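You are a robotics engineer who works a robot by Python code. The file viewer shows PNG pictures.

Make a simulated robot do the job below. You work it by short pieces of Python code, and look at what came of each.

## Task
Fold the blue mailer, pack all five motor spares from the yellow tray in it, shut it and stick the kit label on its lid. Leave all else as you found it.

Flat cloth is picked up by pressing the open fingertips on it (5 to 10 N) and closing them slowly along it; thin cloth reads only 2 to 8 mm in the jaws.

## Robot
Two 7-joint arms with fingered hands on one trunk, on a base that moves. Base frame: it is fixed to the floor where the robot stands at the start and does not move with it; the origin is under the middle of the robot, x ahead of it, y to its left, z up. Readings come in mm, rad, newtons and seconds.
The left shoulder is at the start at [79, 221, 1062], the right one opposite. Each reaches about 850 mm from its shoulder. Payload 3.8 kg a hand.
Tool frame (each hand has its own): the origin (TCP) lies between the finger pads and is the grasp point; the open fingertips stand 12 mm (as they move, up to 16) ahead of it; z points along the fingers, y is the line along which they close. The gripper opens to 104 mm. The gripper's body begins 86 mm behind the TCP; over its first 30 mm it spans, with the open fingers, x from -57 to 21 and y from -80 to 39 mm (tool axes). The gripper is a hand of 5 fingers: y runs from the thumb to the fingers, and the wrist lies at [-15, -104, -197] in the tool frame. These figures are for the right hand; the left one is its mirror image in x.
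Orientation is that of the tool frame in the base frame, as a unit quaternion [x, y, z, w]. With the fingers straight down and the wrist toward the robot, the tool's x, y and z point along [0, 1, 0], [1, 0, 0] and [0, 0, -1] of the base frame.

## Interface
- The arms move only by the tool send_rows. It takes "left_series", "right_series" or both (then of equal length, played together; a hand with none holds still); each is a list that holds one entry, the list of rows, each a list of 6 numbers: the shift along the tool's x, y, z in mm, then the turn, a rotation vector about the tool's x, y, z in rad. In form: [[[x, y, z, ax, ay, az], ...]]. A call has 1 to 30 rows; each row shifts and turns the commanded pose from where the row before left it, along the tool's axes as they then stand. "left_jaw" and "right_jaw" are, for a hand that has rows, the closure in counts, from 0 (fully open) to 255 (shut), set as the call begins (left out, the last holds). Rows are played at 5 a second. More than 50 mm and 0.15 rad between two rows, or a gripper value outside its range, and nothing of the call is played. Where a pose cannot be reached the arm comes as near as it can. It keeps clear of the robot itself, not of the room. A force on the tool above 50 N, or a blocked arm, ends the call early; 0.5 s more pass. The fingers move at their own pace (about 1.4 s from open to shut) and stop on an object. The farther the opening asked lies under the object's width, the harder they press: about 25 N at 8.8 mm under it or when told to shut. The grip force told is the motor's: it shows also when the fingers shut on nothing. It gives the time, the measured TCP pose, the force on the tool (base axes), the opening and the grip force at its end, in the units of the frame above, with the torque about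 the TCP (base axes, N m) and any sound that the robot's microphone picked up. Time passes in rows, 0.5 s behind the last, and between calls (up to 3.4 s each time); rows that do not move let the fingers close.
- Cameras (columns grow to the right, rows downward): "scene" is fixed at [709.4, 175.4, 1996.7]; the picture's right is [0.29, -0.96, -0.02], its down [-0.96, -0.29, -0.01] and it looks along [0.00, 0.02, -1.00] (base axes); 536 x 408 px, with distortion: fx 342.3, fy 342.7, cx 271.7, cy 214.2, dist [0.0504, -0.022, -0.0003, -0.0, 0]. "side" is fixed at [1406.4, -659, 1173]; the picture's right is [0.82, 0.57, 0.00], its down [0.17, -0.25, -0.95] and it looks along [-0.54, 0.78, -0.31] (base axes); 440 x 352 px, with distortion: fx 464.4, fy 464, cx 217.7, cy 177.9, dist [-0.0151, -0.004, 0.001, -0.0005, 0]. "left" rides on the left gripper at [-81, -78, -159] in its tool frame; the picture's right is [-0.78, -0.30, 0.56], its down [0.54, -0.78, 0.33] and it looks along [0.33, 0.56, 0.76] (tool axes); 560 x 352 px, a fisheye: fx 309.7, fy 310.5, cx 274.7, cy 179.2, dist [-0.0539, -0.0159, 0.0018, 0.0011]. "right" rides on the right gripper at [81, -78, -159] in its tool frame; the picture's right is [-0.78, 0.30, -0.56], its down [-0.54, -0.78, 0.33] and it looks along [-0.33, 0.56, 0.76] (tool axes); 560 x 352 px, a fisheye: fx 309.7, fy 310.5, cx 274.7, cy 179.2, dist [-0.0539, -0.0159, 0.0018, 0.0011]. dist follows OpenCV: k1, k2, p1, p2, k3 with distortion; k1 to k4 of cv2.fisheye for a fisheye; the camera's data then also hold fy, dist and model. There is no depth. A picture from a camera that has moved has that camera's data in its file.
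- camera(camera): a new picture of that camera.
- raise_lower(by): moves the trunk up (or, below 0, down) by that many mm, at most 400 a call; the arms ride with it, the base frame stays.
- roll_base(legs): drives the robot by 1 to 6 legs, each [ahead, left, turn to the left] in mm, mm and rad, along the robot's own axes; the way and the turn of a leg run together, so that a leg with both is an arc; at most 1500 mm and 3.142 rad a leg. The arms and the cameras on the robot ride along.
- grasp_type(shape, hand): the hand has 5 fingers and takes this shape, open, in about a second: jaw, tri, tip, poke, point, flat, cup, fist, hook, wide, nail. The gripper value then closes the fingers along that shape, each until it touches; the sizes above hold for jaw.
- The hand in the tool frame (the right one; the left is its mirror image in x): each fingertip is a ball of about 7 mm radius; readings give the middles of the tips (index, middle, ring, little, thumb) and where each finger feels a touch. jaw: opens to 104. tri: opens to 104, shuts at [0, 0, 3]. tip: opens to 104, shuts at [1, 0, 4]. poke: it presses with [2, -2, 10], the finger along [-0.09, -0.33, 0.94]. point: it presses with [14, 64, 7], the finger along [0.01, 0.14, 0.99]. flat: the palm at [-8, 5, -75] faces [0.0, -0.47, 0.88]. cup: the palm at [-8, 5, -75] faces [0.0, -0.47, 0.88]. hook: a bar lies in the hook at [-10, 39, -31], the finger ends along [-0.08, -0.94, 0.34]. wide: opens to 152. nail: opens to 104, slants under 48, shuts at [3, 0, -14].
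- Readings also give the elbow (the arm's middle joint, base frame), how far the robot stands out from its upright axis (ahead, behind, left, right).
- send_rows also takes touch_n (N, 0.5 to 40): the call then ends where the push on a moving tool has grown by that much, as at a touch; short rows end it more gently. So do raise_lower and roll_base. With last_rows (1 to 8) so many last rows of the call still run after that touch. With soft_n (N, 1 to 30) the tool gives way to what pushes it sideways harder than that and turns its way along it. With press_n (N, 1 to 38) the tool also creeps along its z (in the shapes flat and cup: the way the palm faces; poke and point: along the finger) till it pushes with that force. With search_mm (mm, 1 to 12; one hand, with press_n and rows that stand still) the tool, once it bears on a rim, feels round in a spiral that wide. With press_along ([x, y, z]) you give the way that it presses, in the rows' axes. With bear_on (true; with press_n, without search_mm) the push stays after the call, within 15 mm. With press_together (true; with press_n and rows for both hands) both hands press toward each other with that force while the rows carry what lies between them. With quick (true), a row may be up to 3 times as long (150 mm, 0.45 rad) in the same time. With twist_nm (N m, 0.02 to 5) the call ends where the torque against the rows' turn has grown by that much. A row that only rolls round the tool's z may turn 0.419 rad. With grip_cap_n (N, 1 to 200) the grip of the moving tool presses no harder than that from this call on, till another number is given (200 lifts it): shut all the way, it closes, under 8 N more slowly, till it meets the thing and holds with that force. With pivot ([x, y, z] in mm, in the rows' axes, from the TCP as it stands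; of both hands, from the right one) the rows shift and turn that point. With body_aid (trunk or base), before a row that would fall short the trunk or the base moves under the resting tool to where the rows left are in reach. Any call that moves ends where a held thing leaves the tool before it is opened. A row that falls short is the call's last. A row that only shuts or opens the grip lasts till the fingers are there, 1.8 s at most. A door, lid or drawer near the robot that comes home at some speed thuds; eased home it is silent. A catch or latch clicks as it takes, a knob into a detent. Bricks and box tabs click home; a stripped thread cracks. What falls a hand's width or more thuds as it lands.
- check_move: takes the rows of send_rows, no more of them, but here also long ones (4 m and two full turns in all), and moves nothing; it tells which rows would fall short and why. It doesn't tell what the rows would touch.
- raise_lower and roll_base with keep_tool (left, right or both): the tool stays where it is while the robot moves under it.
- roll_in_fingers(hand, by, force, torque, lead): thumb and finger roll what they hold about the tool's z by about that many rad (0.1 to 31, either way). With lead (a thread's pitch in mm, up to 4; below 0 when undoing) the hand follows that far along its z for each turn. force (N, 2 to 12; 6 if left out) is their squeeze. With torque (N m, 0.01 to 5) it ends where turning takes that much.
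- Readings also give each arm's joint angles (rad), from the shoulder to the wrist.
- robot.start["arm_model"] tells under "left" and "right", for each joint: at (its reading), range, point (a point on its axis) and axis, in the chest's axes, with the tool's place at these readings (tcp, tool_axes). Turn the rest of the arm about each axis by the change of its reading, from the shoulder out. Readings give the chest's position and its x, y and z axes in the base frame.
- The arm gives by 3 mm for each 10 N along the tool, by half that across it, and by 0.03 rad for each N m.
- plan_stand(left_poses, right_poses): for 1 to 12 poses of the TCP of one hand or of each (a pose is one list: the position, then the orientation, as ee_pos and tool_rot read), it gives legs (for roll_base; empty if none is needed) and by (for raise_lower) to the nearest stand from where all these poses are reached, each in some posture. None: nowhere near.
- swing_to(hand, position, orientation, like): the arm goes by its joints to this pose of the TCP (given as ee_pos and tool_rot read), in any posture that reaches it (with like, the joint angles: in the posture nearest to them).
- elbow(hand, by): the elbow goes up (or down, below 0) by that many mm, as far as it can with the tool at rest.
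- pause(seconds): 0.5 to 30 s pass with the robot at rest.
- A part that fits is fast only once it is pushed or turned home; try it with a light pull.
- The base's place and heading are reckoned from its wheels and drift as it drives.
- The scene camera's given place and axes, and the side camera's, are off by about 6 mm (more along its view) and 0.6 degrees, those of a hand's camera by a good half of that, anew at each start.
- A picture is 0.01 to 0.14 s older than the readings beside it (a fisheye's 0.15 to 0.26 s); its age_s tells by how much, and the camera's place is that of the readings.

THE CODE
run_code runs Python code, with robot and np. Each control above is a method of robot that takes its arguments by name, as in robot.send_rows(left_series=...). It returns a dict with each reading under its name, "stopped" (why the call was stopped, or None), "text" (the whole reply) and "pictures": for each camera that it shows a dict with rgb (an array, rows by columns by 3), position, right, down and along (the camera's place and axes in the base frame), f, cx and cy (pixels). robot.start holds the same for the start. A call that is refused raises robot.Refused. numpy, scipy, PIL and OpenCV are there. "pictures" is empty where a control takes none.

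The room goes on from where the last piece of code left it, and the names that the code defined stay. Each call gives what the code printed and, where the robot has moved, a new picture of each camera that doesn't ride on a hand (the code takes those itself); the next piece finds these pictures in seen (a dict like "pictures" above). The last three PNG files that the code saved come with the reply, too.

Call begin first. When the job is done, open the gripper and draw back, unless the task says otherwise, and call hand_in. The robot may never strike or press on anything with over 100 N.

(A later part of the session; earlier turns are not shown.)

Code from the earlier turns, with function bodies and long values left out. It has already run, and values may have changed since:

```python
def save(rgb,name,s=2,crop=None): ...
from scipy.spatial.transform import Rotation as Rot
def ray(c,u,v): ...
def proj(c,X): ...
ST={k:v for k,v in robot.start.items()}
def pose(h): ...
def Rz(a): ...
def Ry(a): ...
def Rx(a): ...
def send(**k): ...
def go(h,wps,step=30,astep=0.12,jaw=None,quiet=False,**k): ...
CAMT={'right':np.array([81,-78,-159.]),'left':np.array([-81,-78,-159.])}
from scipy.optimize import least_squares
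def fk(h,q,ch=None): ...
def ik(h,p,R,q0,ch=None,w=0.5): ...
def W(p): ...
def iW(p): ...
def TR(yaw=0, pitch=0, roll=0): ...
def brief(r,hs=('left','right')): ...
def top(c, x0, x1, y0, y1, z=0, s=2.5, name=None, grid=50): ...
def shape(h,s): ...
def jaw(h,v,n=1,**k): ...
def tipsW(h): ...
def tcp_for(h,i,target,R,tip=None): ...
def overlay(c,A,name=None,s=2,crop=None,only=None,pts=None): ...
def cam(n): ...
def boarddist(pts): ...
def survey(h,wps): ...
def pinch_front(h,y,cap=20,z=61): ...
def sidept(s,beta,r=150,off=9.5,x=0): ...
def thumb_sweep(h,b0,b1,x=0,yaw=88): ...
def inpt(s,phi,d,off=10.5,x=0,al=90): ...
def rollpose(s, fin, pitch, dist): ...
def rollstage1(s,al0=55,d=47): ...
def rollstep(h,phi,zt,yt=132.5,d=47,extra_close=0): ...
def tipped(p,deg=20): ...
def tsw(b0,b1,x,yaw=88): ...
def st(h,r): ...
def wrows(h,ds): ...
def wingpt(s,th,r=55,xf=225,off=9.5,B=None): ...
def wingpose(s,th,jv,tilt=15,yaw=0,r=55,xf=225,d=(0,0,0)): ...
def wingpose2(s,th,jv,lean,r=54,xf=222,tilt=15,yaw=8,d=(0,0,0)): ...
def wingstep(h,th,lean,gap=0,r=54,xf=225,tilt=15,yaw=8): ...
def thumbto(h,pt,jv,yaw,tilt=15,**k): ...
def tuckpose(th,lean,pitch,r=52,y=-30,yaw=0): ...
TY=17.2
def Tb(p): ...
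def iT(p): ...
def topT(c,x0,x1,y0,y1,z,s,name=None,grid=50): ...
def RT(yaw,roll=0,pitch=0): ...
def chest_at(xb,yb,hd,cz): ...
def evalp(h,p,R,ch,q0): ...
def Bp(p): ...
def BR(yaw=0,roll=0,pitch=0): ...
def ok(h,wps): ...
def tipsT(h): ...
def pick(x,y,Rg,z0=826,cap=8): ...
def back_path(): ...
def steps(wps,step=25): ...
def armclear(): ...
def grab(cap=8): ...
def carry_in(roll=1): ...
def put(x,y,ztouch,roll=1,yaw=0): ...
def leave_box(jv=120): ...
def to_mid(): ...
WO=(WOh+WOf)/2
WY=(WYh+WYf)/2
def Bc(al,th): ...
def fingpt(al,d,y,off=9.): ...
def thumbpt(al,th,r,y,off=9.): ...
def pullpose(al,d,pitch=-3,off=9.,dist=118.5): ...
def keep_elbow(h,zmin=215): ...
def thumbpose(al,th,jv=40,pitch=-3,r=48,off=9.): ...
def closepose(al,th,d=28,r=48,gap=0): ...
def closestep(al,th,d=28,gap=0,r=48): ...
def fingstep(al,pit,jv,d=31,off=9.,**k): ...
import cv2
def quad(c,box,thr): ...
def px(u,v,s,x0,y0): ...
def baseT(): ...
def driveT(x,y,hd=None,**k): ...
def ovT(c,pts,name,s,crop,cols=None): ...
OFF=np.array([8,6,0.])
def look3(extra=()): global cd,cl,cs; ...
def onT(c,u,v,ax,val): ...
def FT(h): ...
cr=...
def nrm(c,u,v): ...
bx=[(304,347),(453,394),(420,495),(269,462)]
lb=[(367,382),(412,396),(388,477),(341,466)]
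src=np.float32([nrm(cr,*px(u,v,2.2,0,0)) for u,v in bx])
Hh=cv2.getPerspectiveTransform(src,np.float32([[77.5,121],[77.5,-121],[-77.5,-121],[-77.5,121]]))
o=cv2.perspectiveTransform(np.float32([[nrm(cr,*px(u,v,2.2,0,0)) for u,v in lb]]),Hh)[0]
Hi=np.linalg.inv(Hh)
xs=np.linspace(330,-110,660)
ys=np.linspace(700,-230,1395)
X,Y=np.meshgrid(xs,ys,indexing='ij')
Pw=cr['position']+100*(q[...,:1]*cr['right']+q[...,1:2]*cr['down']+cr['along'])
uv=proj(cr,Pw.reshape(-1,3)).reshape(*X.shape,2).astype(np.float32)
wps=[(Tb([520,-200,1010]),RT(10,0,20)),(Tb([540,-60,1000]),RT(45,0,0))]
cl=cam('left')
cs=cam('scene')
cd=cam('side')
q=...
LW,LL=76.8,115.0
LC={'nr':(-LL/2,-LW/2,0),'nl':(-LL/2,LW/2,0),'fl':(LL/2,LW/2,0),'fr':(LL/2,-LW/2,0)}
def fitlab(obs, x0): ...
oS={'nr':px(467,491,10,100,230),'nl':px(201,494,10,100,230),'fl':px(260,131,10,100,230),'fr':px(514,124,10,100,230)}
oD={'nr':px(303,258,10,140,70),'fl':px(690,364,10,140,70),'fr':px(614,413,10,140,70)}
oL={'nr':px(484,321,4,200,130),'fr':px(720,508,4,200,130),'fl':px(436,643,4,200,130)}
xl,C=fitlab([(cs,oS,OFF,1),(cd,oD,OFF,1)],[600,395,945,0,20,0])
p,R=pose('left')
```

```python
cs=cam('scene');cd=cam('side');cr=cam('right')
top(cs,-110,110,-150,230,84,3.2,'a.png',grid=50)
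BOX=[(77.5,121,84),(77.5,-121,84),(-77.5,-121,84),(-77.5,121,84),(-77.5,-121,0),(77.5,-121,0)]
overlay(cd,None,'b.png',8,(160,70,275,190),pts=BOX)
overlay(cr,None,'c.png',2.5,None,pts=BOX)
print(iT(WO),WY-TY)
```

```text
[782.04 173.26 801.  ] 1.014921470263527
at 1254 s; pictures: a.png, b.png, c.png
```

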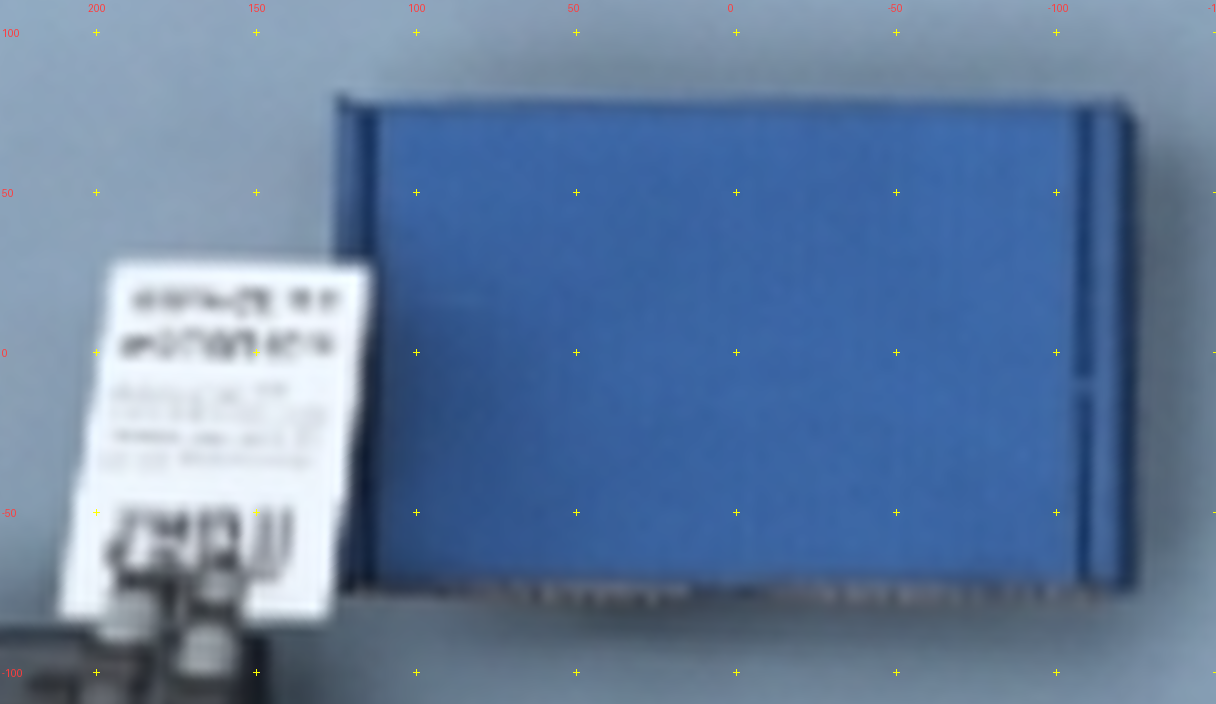

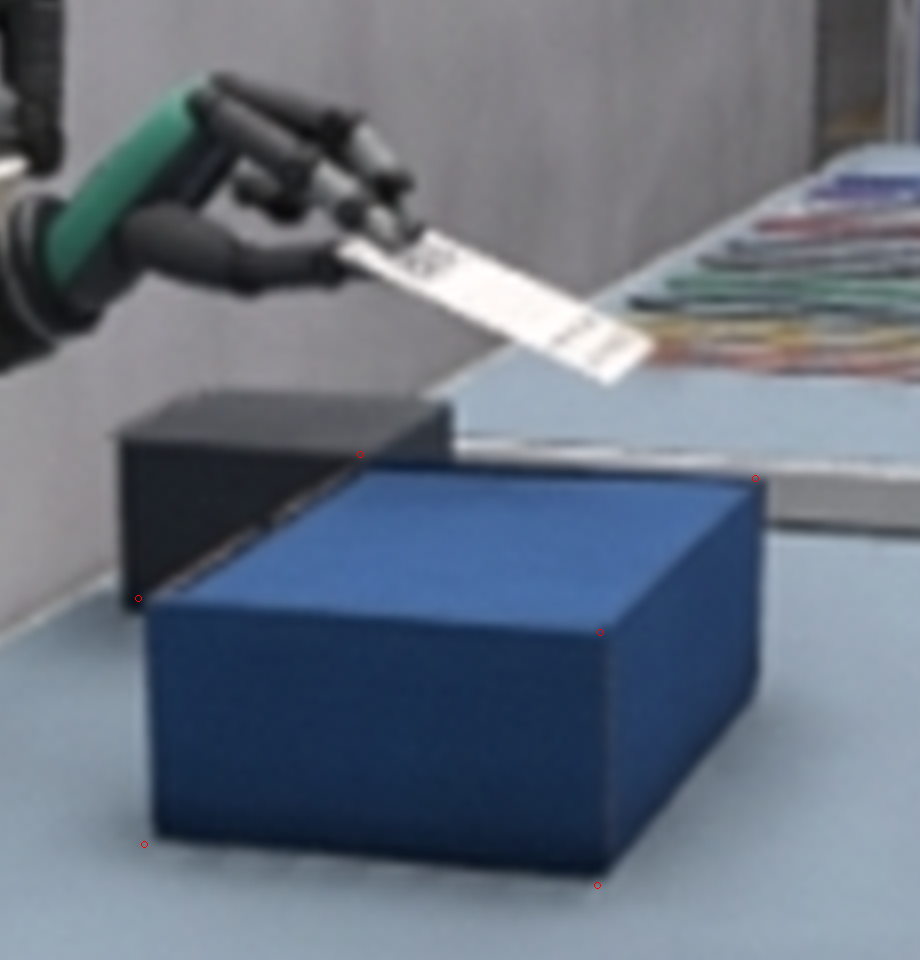

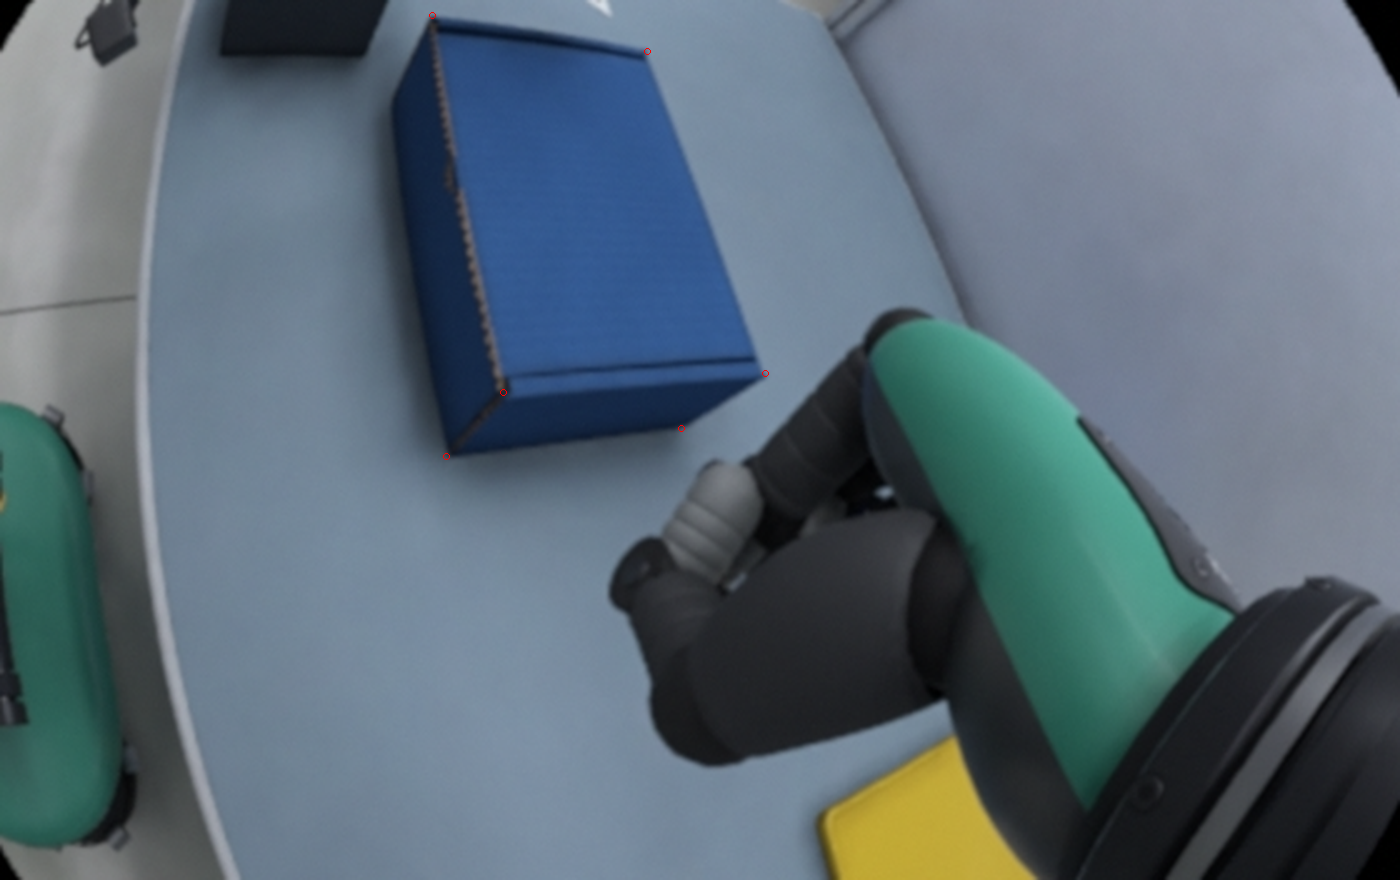

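```python
Ct={k:R.inv().apply(Tb(v)-p) for k,v in C.items()}   # corners in the left tool frame
def labframe(Ct):
    far=(Ct['fl']+Ct['fr'])/2;near=(Ct['nl']+Ct['nr'])/2;ex=(far-near)/np.linalg.norm(far-near)
    ey=(Ct['fl']+Ct['nl']-Ct['fr']-Ct['nr']);ey-=ex*(ey@ex);ey/=np.linalg.norm(ey)
    return far,Rot.from_matrix(np.c_[ex,ey,np.cross(ex,ey)])
FARt,RLt=labframe(Ct)
def handfor(farW,tau,yaw=0,roll=0):
    Rl=Rz(WY+yaw)*Ry(tau)*Rx(roll);Rh=Rl*RLt.inv();return W(farW)-Rh.apply(FARt),Rh
w1=handfor((57,-20.5,118),23);w2=handfor((57,-20.5,98),23)
print(iW(w1[0]),iW(w2[0]),iT(w2[0]+w2[1].apply([15,-104,-197])),iT(w2[0]+w2[1].apply(CAMT['left'])))
survey('left',[w1,w2]);print(ok('left',[w1,w2]))
wr=[(W([20,-160,200]),TR(55))];print(ok('right',wr));survey('right',wr)
```

```text
[-41.5  -19.62 159.33] [-41.5  -19.62 139.33] [523.46 159.11 890.01] [569.36  65.42 911.23]
0.0 [ 0.84  0.67 -1.35  1.99 -1.17 -1.36  1.78] el [-372.  297.  146.] wr [-259.  -10.  109.] cam [-215. -104.  130.] board 453 781
0.0 [ 0.82  0.66 -1.37  1.94 -1.2  -1.36  1.83] el [-375.  294.  141.] wr [-259.  -10.   89.] cam [-215. -104.  110.] board 449 778
True
True
0.0 [ 1.58  0.55 -1.15  1.34  1.52 -1.25 -0.26] el [-286. -436.  306.] wr [ -28. -254.  397.] cam [ -91. -177.  359.] board 203 283
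at 1254 s; pictures: scene, side
```

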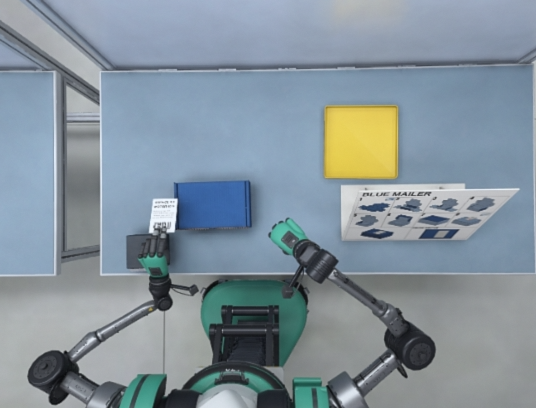

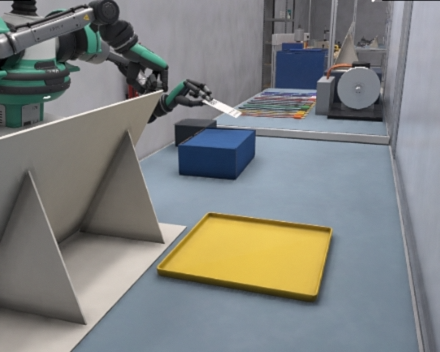

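```python
r=go('left',[w1,w2],step=12,astep=0.05);print(ST['left_joint angles'],iT(ST['left_elbow']))
r=go('right',[(W([40,-140,170]),TR(55))],step=20)
def labW():
    p,R=pose('left');return {k:iW(p+R.apply(v)) for k,v in Ct.items()}
def look4(tz=84):
    global cs,cd,cr,cl
    cs=cam('scene');cd=cam('side');cr=cam('right');cl=cam('left')
    L=list(labW().values())
    a=overlay(cs,None,None,9,(165,170,265,245),pts=BOX[:4]+L);a.save('a.png')
    overlay(cd,None,'b.png',9,(160,85,275,165),pts=BOX[:4]+L)
    overlay(cr,None,'c.png',3.5,(100,0,400,240),pts=BOX[:4]+L)
    print(labW())
look4()
```

```text
t=1257.9 stop=None
 left W=[-43.2 -21.7 138.4] F=[-0.2  0.9  0.1] w=0.0 g=14.3
   | left_touch: [[-10.2, -2.4, 3.5], [9.2, -0.3, 3.0], -, -, [-0.7, -3.5, 3.3]]
[0.806, 0.653, -1.356, 1.943, -1.211, -1.356, 1.827] [397.76 458.8  936.6 ]
t=1260.2 stop=None
 right W=[  40.1 -139.   170.3] F=[ 0.2  0.2 -0.3] w=0.0 g=0.0
   | left_touch: [[-8.9, -3.8, 3.1], [9.0, -0.8, 2.9], -, -, [-0.9, -2.8, 3.2]]
{'nr': array([-50.32, -60.57, 142.17]), 'nl': array([-50.27,  16.23, 141.91]), 'fl': array([55.41, 16.01, 96.55]), 'fr': array([ 55.35, -60.79,  96.8 ])}
at 1260 s; pictures: scene, side, a.png, b.png, c.png
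```

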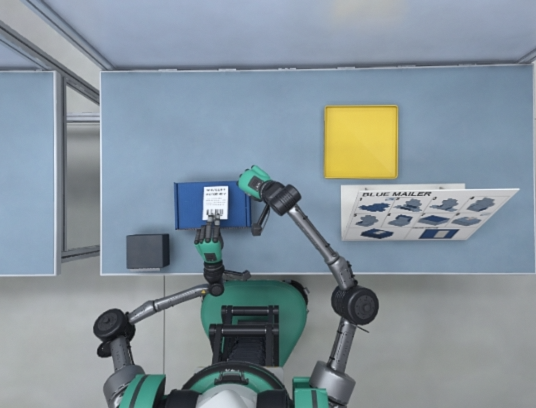

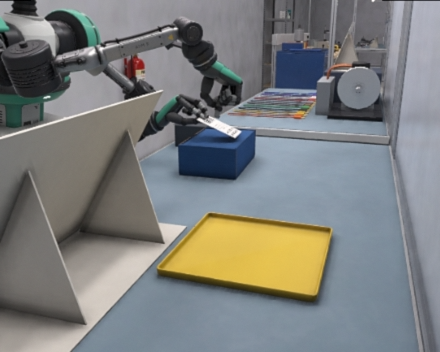

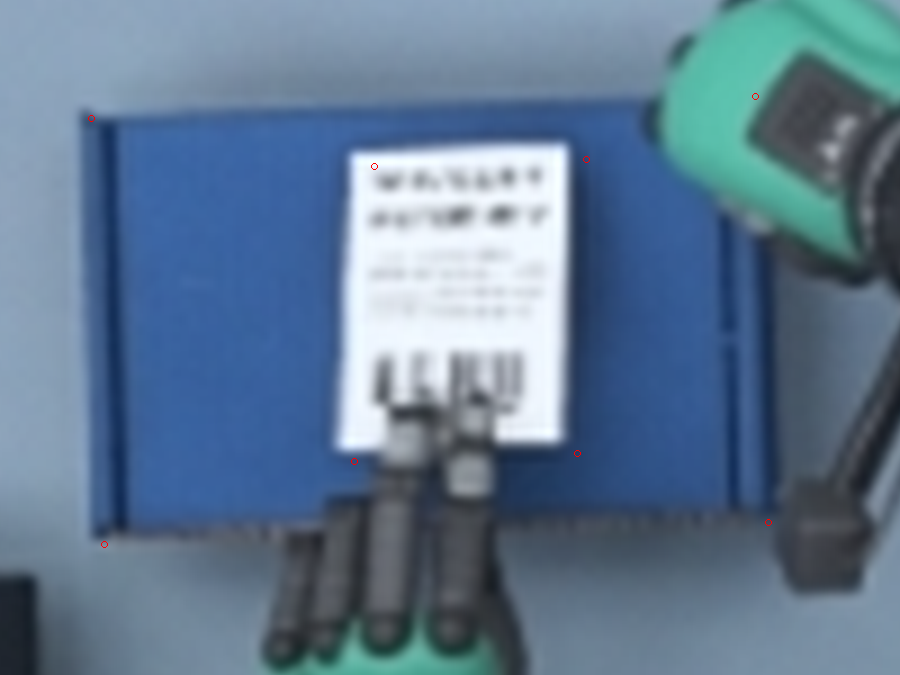

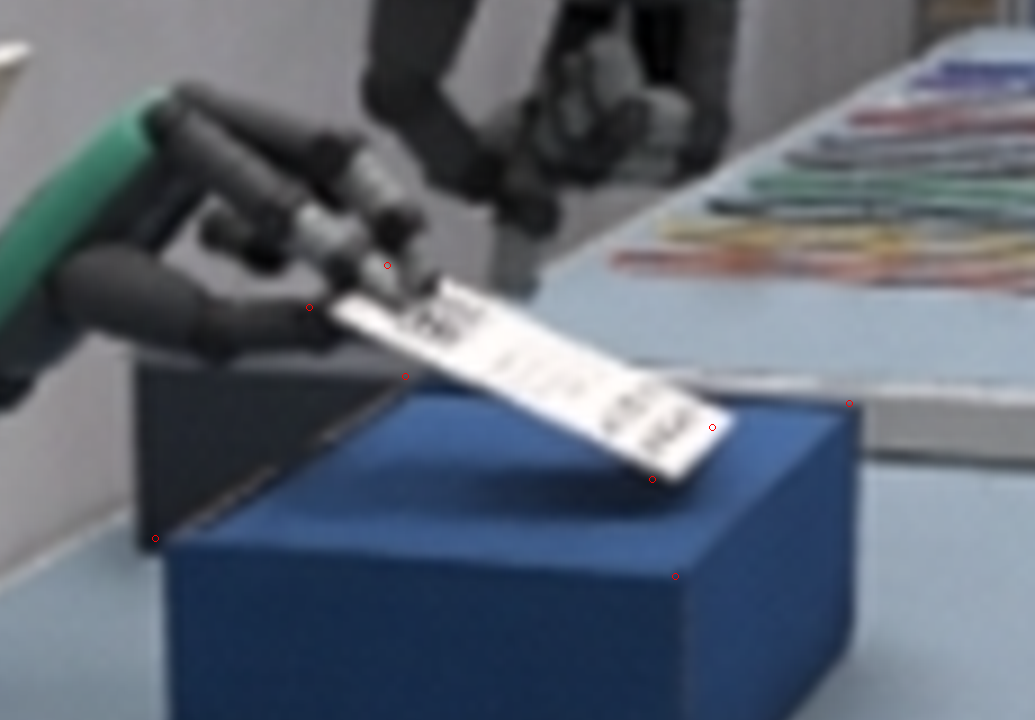

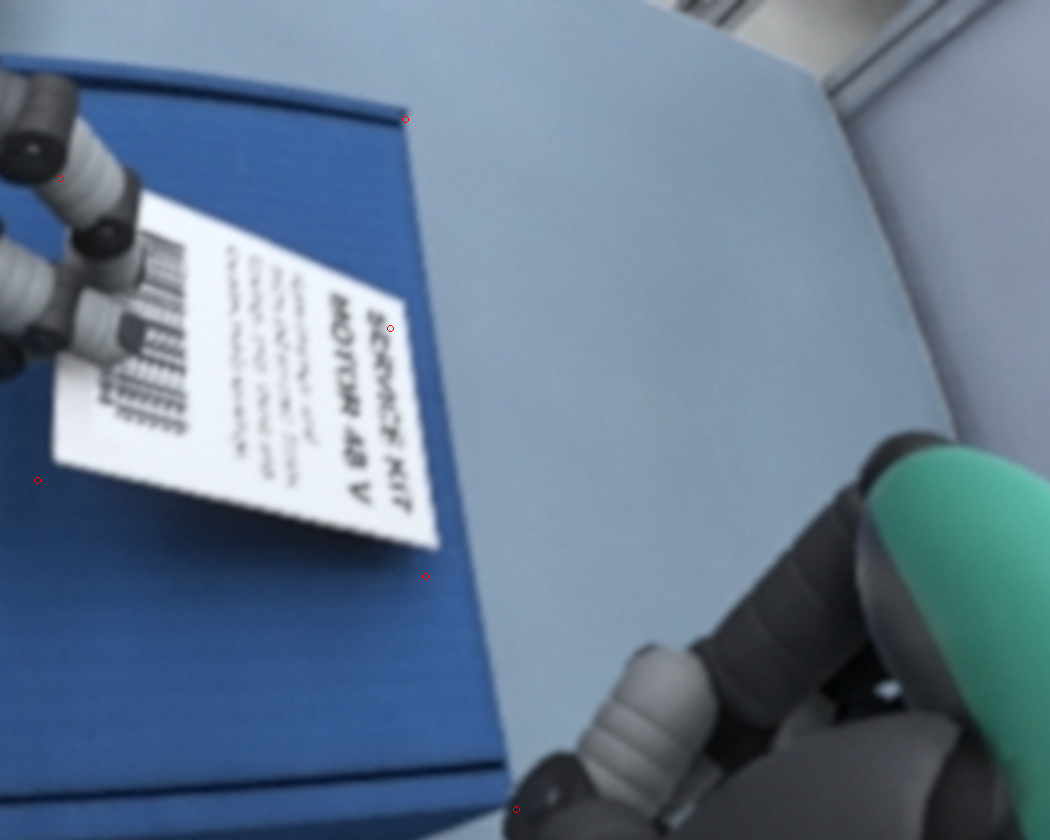

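```python
OL=np.array([4,4.7,0])
w3=handfor(np.array([57,-20.5,90])-OL,21.5);w4=handfor(np.array([57,-20.5,84.5])-OL,21)
r=go('left',[w3],step=4,astep=0.03)
r=go('left',[w4],step=2,astep=0.03,touch_n=2)
r=jaw('left',255,3) if False else send(left_series=[[[0]*6]*3]);print(FT('left'),ST['left_joint angles'])
look4()
```

```text
t=1261.2 stop=None
 left W=[-46.5 -22.7 128.6] F=[-0.7  0.9 -0.5] w=0.0 g=14.6
   | left_touch: [[-8.4, -3.2, 2.7], [8.8, -1.7, 3.0], -, -, [-1.4, -2.9, 2.9]]
t=1262.5 stop=None
 left W=[-46.3 -24.5 123.8] F=[ 0.1 -1.  -0.8] w=0.0 g=13.7
   | left_touch: [[-8.9, -3.2, 2.7], [9.4, -1.4, 3.3], -, -, [-1.3, -3.3, 2.3]]
[-0.08  0.07 -0.04] [0.785, 0.623, -1.382, 1.876, -1.295, -1.377, 1.876]
{'nr': array([-53.71, -63.63, 126.88]), 'nl': array([-53.77,  13.17, 127.39]), 'fl': array([53.64, 13.52, 86.31]), 'fr': array([ 53.7 , -63.27,  85.8 ])}
at 1263 s; pictures: scene, side, a.png, b.png, c.png
```

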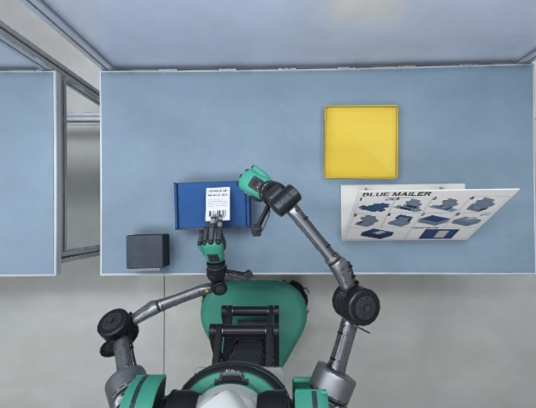

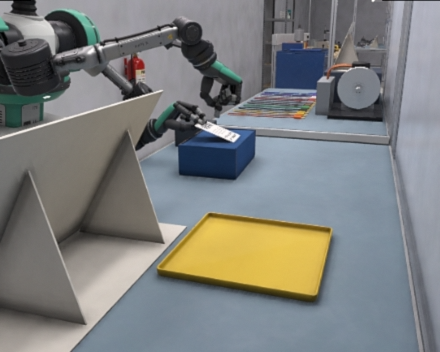

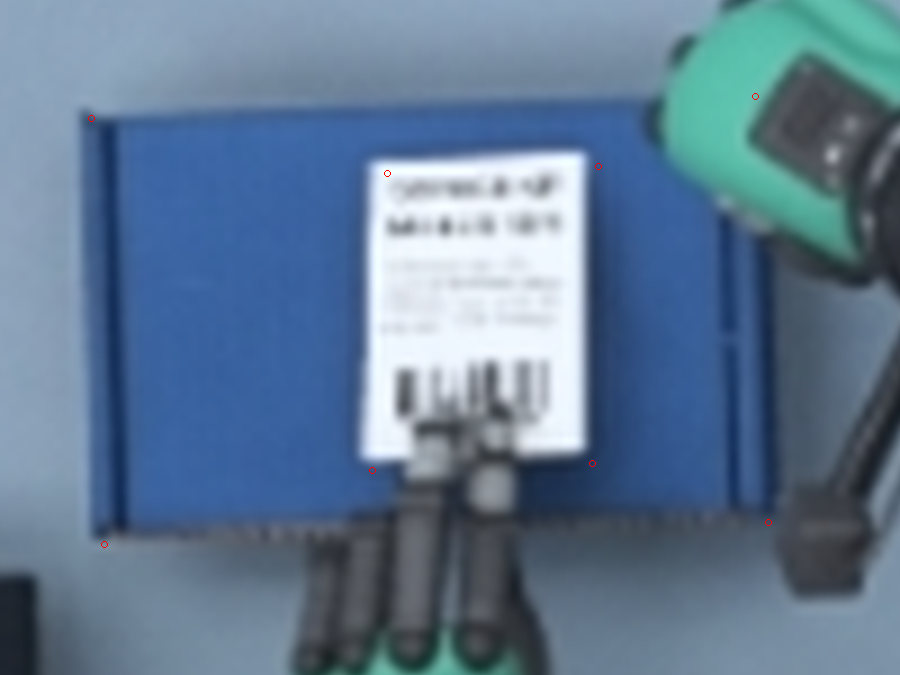

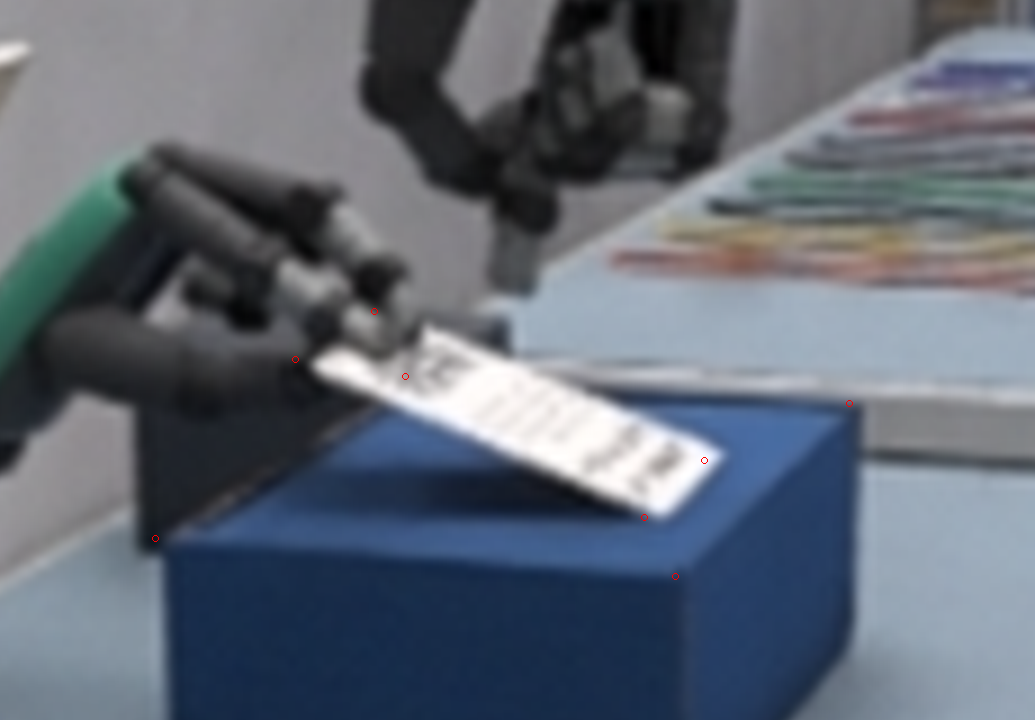

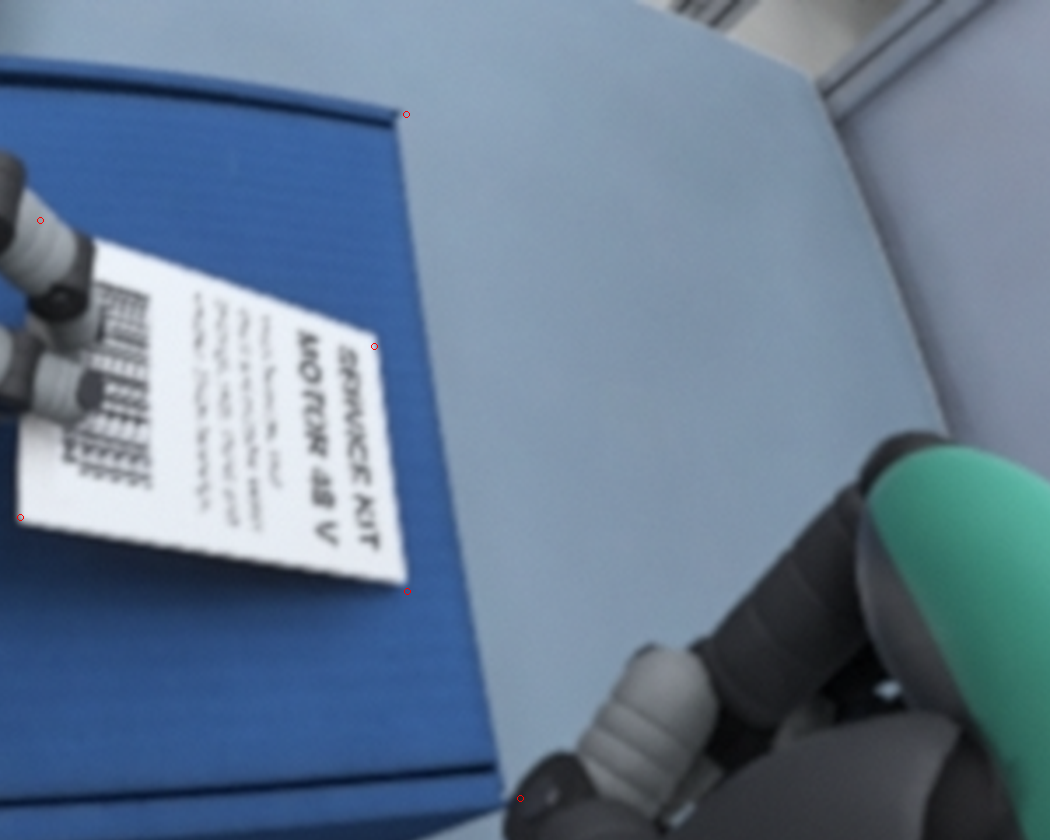

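```python
PIN=np.array([0,-2,3.3])
Rh0=w4[1]
def arc(tau,dth,zf):
    Rh=Rz(WY)*Ry(dth)*Rz(-WY)*Rh0
    pw=np.array([53.2-103*np.cos(np.radians(tau)),-24.9,zf+103*np.sin(np.radians(tau))])
    return W(pw)-Rh.apply(PIN),Rh
print(iW(pose('left')[0]+pose('left')[1].apply(PIN)))
wps=[arc(20,0.5,83.5),arc(17,2,83.5),arc(14,4,83.5),arc(11,6,83.5),arc(9,7,83.5)]
print(ok('left',wps),iT(wps[-1][0]+wps[-1][1].apply([15,-104,-197])))
r=go('left',wps,step=2.5,astep=0.03,touch_n=2.5,grip_cap_n=8)
r=send(left_series=[[[0]*6]*3]);print(FT('left'),ST['left_joint angles'],tipsW('left'),ST['left_touch'])
look4()
```

```text
[-43.49 -24.46 121.12]
True [510.54 153.76 872.43]
t=1266.1 stop=None
 left W=[-51.7 -24.5 102.1] F=[ 0.3 -0.2  1.1] w=0.0 g=7.9
   | left_touch: [[-9.7, -1.8, 5.5], [8.0, -1.1, 5.3], -, -, [-0.8, -3.0, 2.6]]
[-0.15 -0.07  0.37] [0.754, 0.63, -1.36, 1.92, -1.187, -1.351, 1.819] [[ -47.11  -32.62  103.01]
 [ -46.81  -17.06  103.38]
 [-116.09    0.53  118.65]
 [-121.47   11.74  118.37]
 [ -51.35  -26.58   92.96]] [[-8.6, -2.0, 5.3], [8.0, -1.2, 4.8], None, None, [-1.0, -3.1, 2.2]]
{'nr': array([-58.52, -64.07, 105.94]), 'nl': array([-58.84,  12.73, 106.11]), 'fl': array([42.79, 13.27, 52.29]), 'fr': array([ 43.11, -63.53,  52.12])}
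at 1267 s; pictures: scene, side, a.png, b.png, c.png
```

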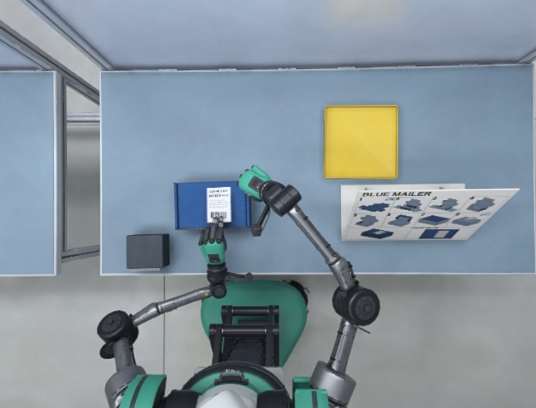

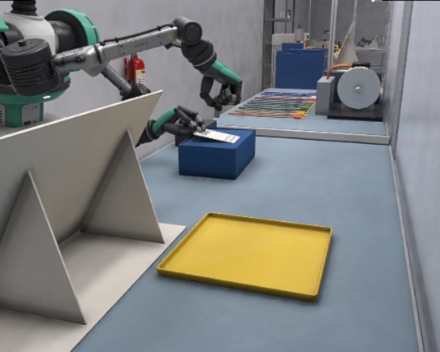

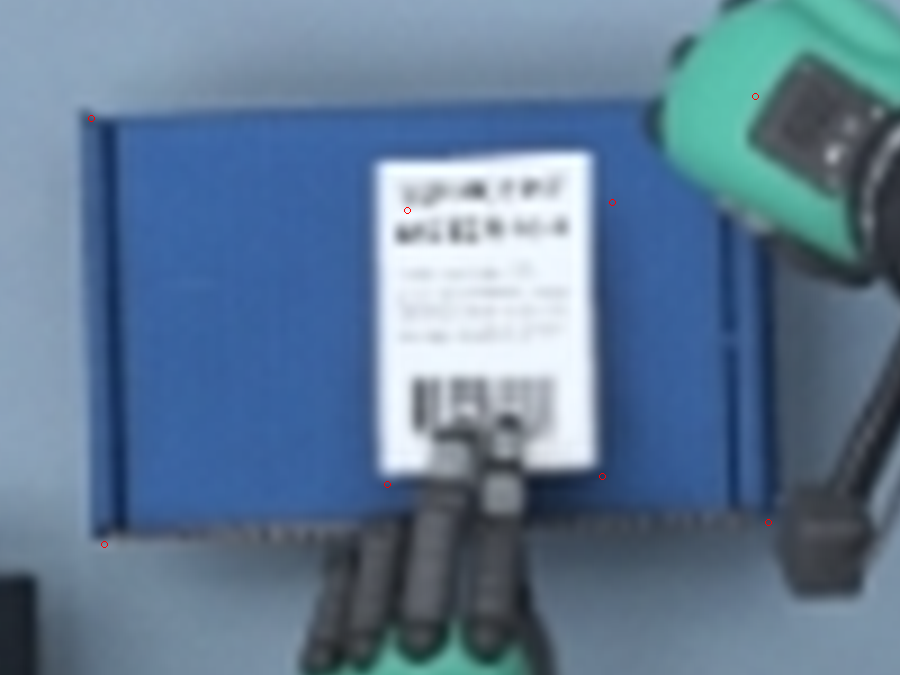

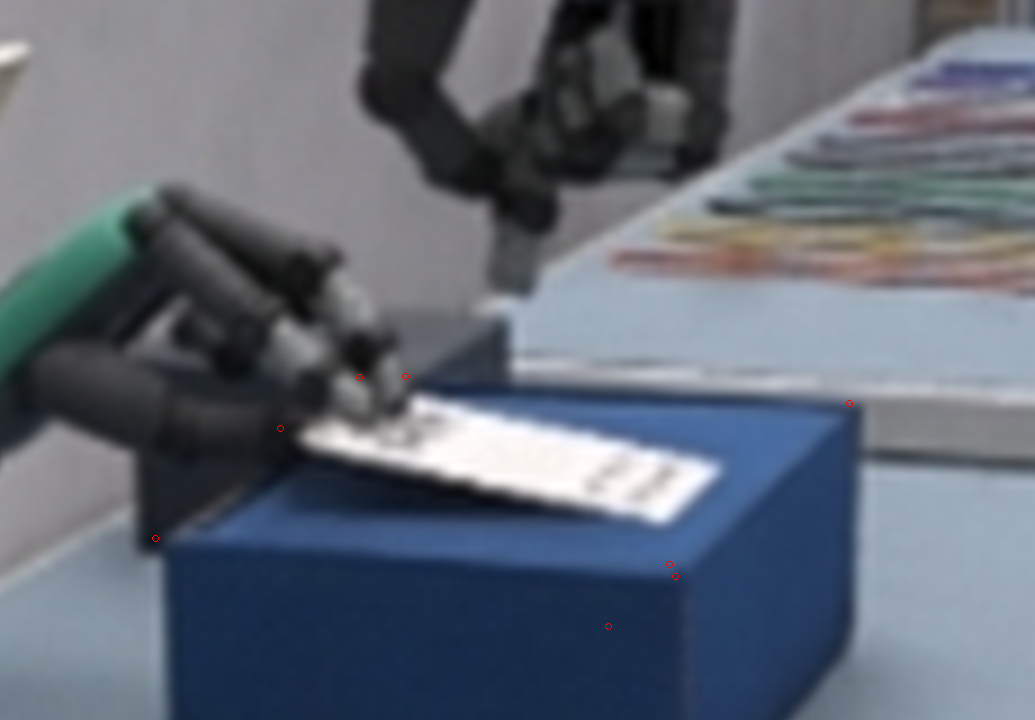

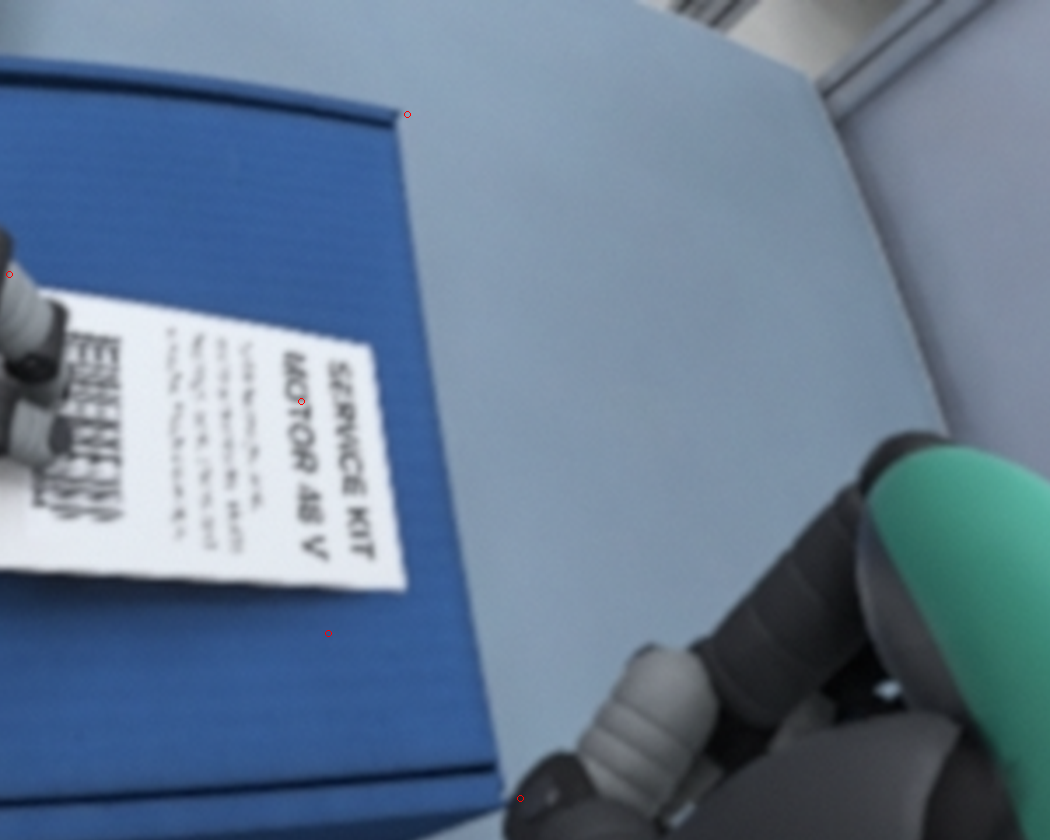

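```python
print(ST['right_fingertips'])
Rr=TR(55)
wps=[(tcp_for('right',0,(46,-21,150),Rr),Rr),(tcp_for('right',0,(46,-21,104),Rr),Rr)]
print(ok('right',wps));survey('right',wps)
r=go('right',wps,step=15)
print(tipsW('right'))
look4()
```

```text
[[3.6, -6.5, 0.2], [-9.7, -3.6, -47.3], [-24.9, -7.6, -54.9], [-37.4, -7.9, -61.9], [15.4, 5.1, -38.3]]
True
0.0 [ 1.6   0.11 -1.25  0.91  1.43 -1.1  -0.25] el [-254. -310.  304.] wr [   5. -112.  347.] cam [-58. -35. 309.] board 266 283
0.0 [ 1.53  0.11 -1.28  0.91  1.41 -1.03 -0.27] el [-257. -310.  283.] wr [   5. -112.  301.] cam [-58. -35. 263.] board 257 276
t=1269.9 stop=None
 right W=[ 54.7 -18.5 105.1] F=[ 0.2 -0.2  0.1] w=0.0 g=0.0
   | left_touch: [[-9.3, -1.8, 5.0], [8.0, -1.1, 4.9], -, -, [-1.1, -3.3, 2.0]]
[[ 48.04 -21.74 104.89]
 [ 60.67 -27.28 152.34]
 [ 70.81 -39.34 159.86]
 [ 80.88 -46.81 166.8 ]
 [ 45.13  -5.67 143.49]]
{'nr': array([-58.49, -64.21, 106.01]), 'nl': array([-58.57,  12.59, 106.21]), 'fl': array([43.13, 12.83, 52.52]), 'fr': array([ 43.2 , -63.97,  52.33])}
at 1270 s; pictures: scene, side, a.png, b.png, c.png
```

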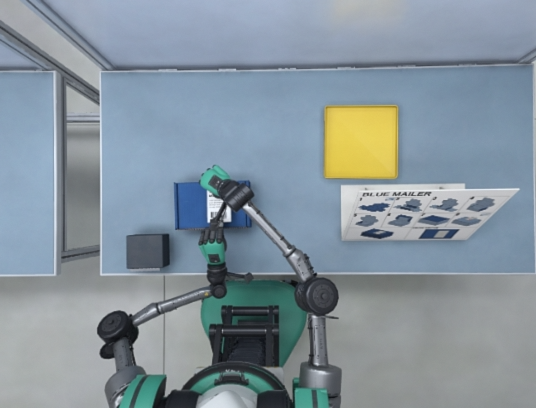

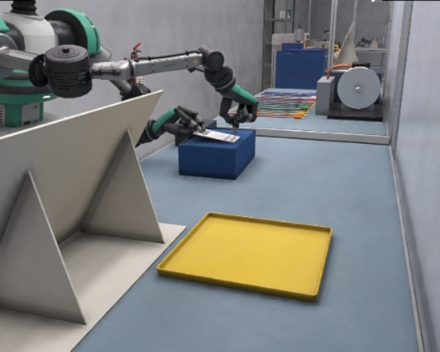

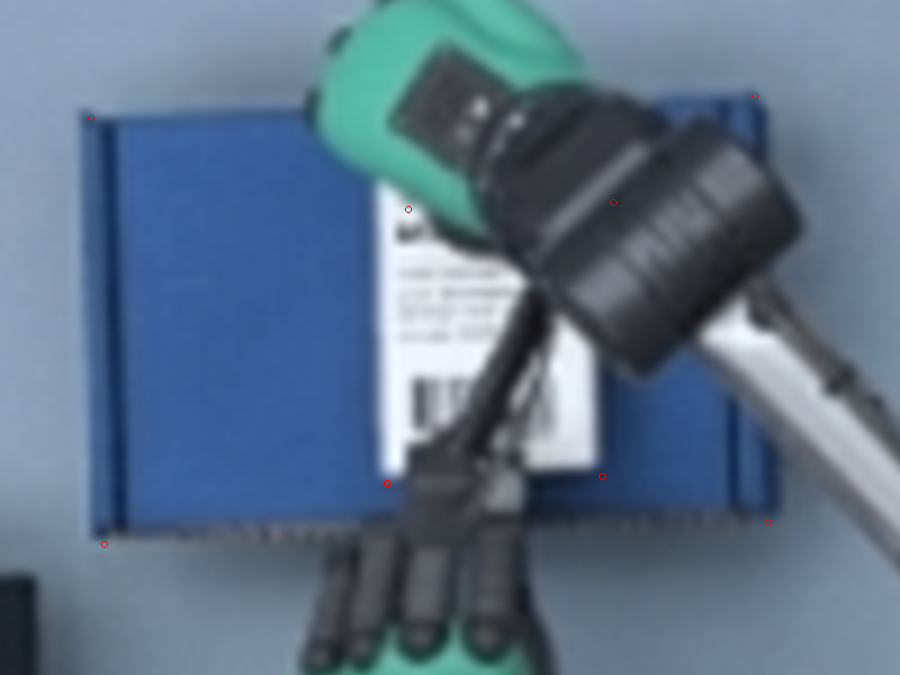

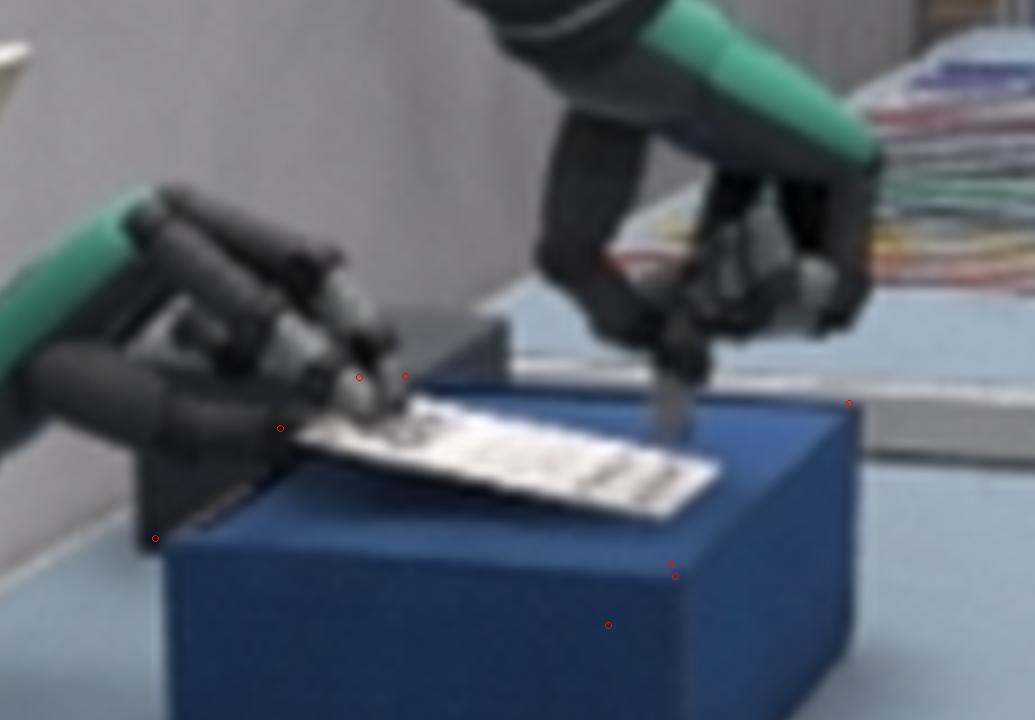

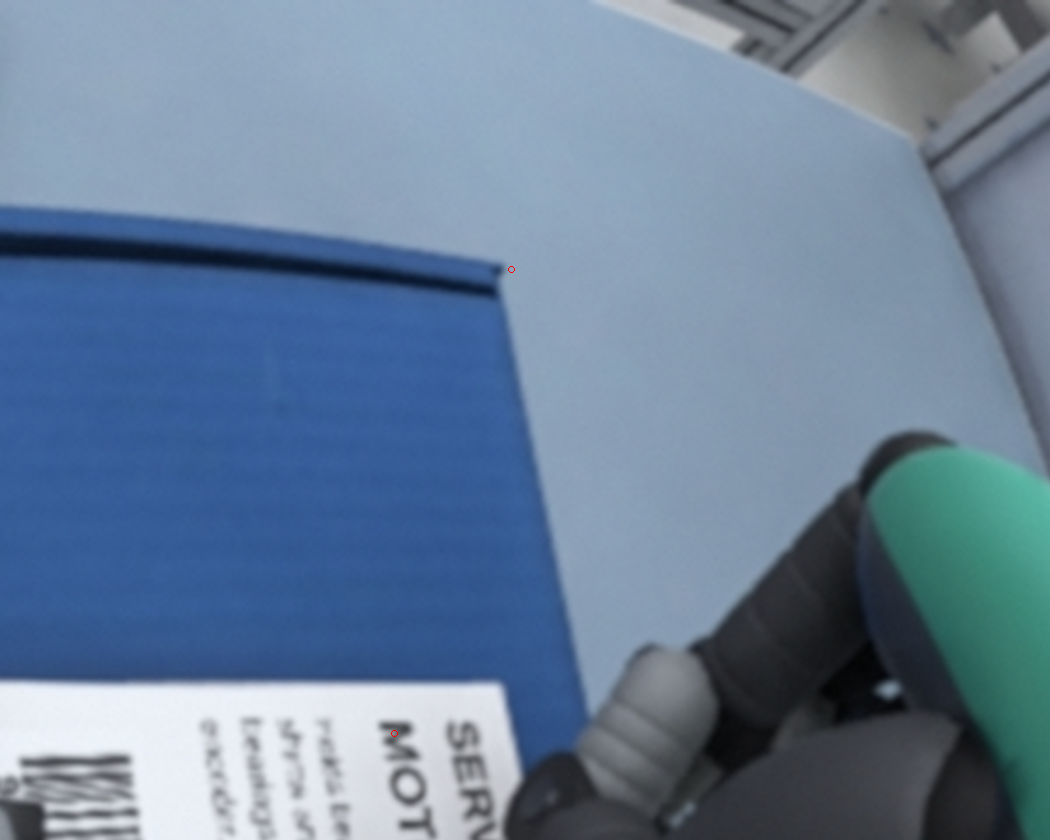

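```python
r=go('right',[(tcp_for('right',0,(42,-21,102),Rr),Rr)],step=5)
r=go('right',[(tcp_for('right',0,(42,-21,88),Rr),Rr)],step=1.5,touch_n=2)
print(tipsW('right')[0],ST['right_touch'])
r=send(right_series=[[[0]*6]*5],press_n=3,bear_on=True,press_along=[0,0,1]);brief(r);print(tipsW('right')[0])
look4()
```

```text
t=1270.7 stop=None
 right W=[ 47.  -17.9 102.3] F=[0.6 0.4 0.5] w=0.0 g=0.0
   | left_touch: [[-8.7, -2.4, 5.3], [8.1, -1.2, 5.2], -, -, [-0.8, -2.3, 2.7]]
t=1273.1 stop=stopped in row 9 (right hand): the force on the tool changed by as much as was asked; the commanded pose now lies on the row's line, as far along as the tool got
 right W=[ 47.3 -17.1  94. ] F=[-0.5 -0.7  2. ] w=0.0 g=0.0
   | left_touch: [[-8.4, -1.9, 5.3], [10.5, -1.1, 4.6], -, -, [-1.2, -3.4, 1.9]]
   | right_touch: [[6.1, -4.9, 7.7], -, -, -, -]
   | stopped in row 9 (right hand): the force on the tool changed by as much as was asked; the commanded pose now lies on the row's line, as far along as the tool got
[ 39.51 -21.06  94.07] [[6.1, -4.9, 7.7], None, None, None, None]
t=1274.6 stop=None
 left W=[-51.9 -24.8 102.1] F=[ 1.1  1.1 -0.3] w=0.0 g=8.3
 right W=[ 47.  -17.5  93.8] F=[-0.2 -1.6  5.2] w=0.0 g=0.1
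   | left_mean force: [-0.21, 0.08, 0.0]
   | left_touch: [[-8.3, -1.7, 5.0], [9.3, -1.6, 5.1], -, -, [-1.2, -3.9, 1.5]]
   | right_mean force: [0.61, 0.12, 3.34]
   | right_still pressing with: 3
   | right_touch: [[4.5, 1.8, 10.0], -, -, -, -]
[ 43.57 -17.42  91.2 ]
{'nr': array([-58.9 , -64.08, 106.26]), 'nl': array([-58.92,  12.72, 106.38]), 'fl': array([42.71, 12.84, 52.56]), 'fr': array([ 42.73, -63.96,  52.45])}
at 1275 s; pictures: scene, side, a.png, b.png, c.png
```

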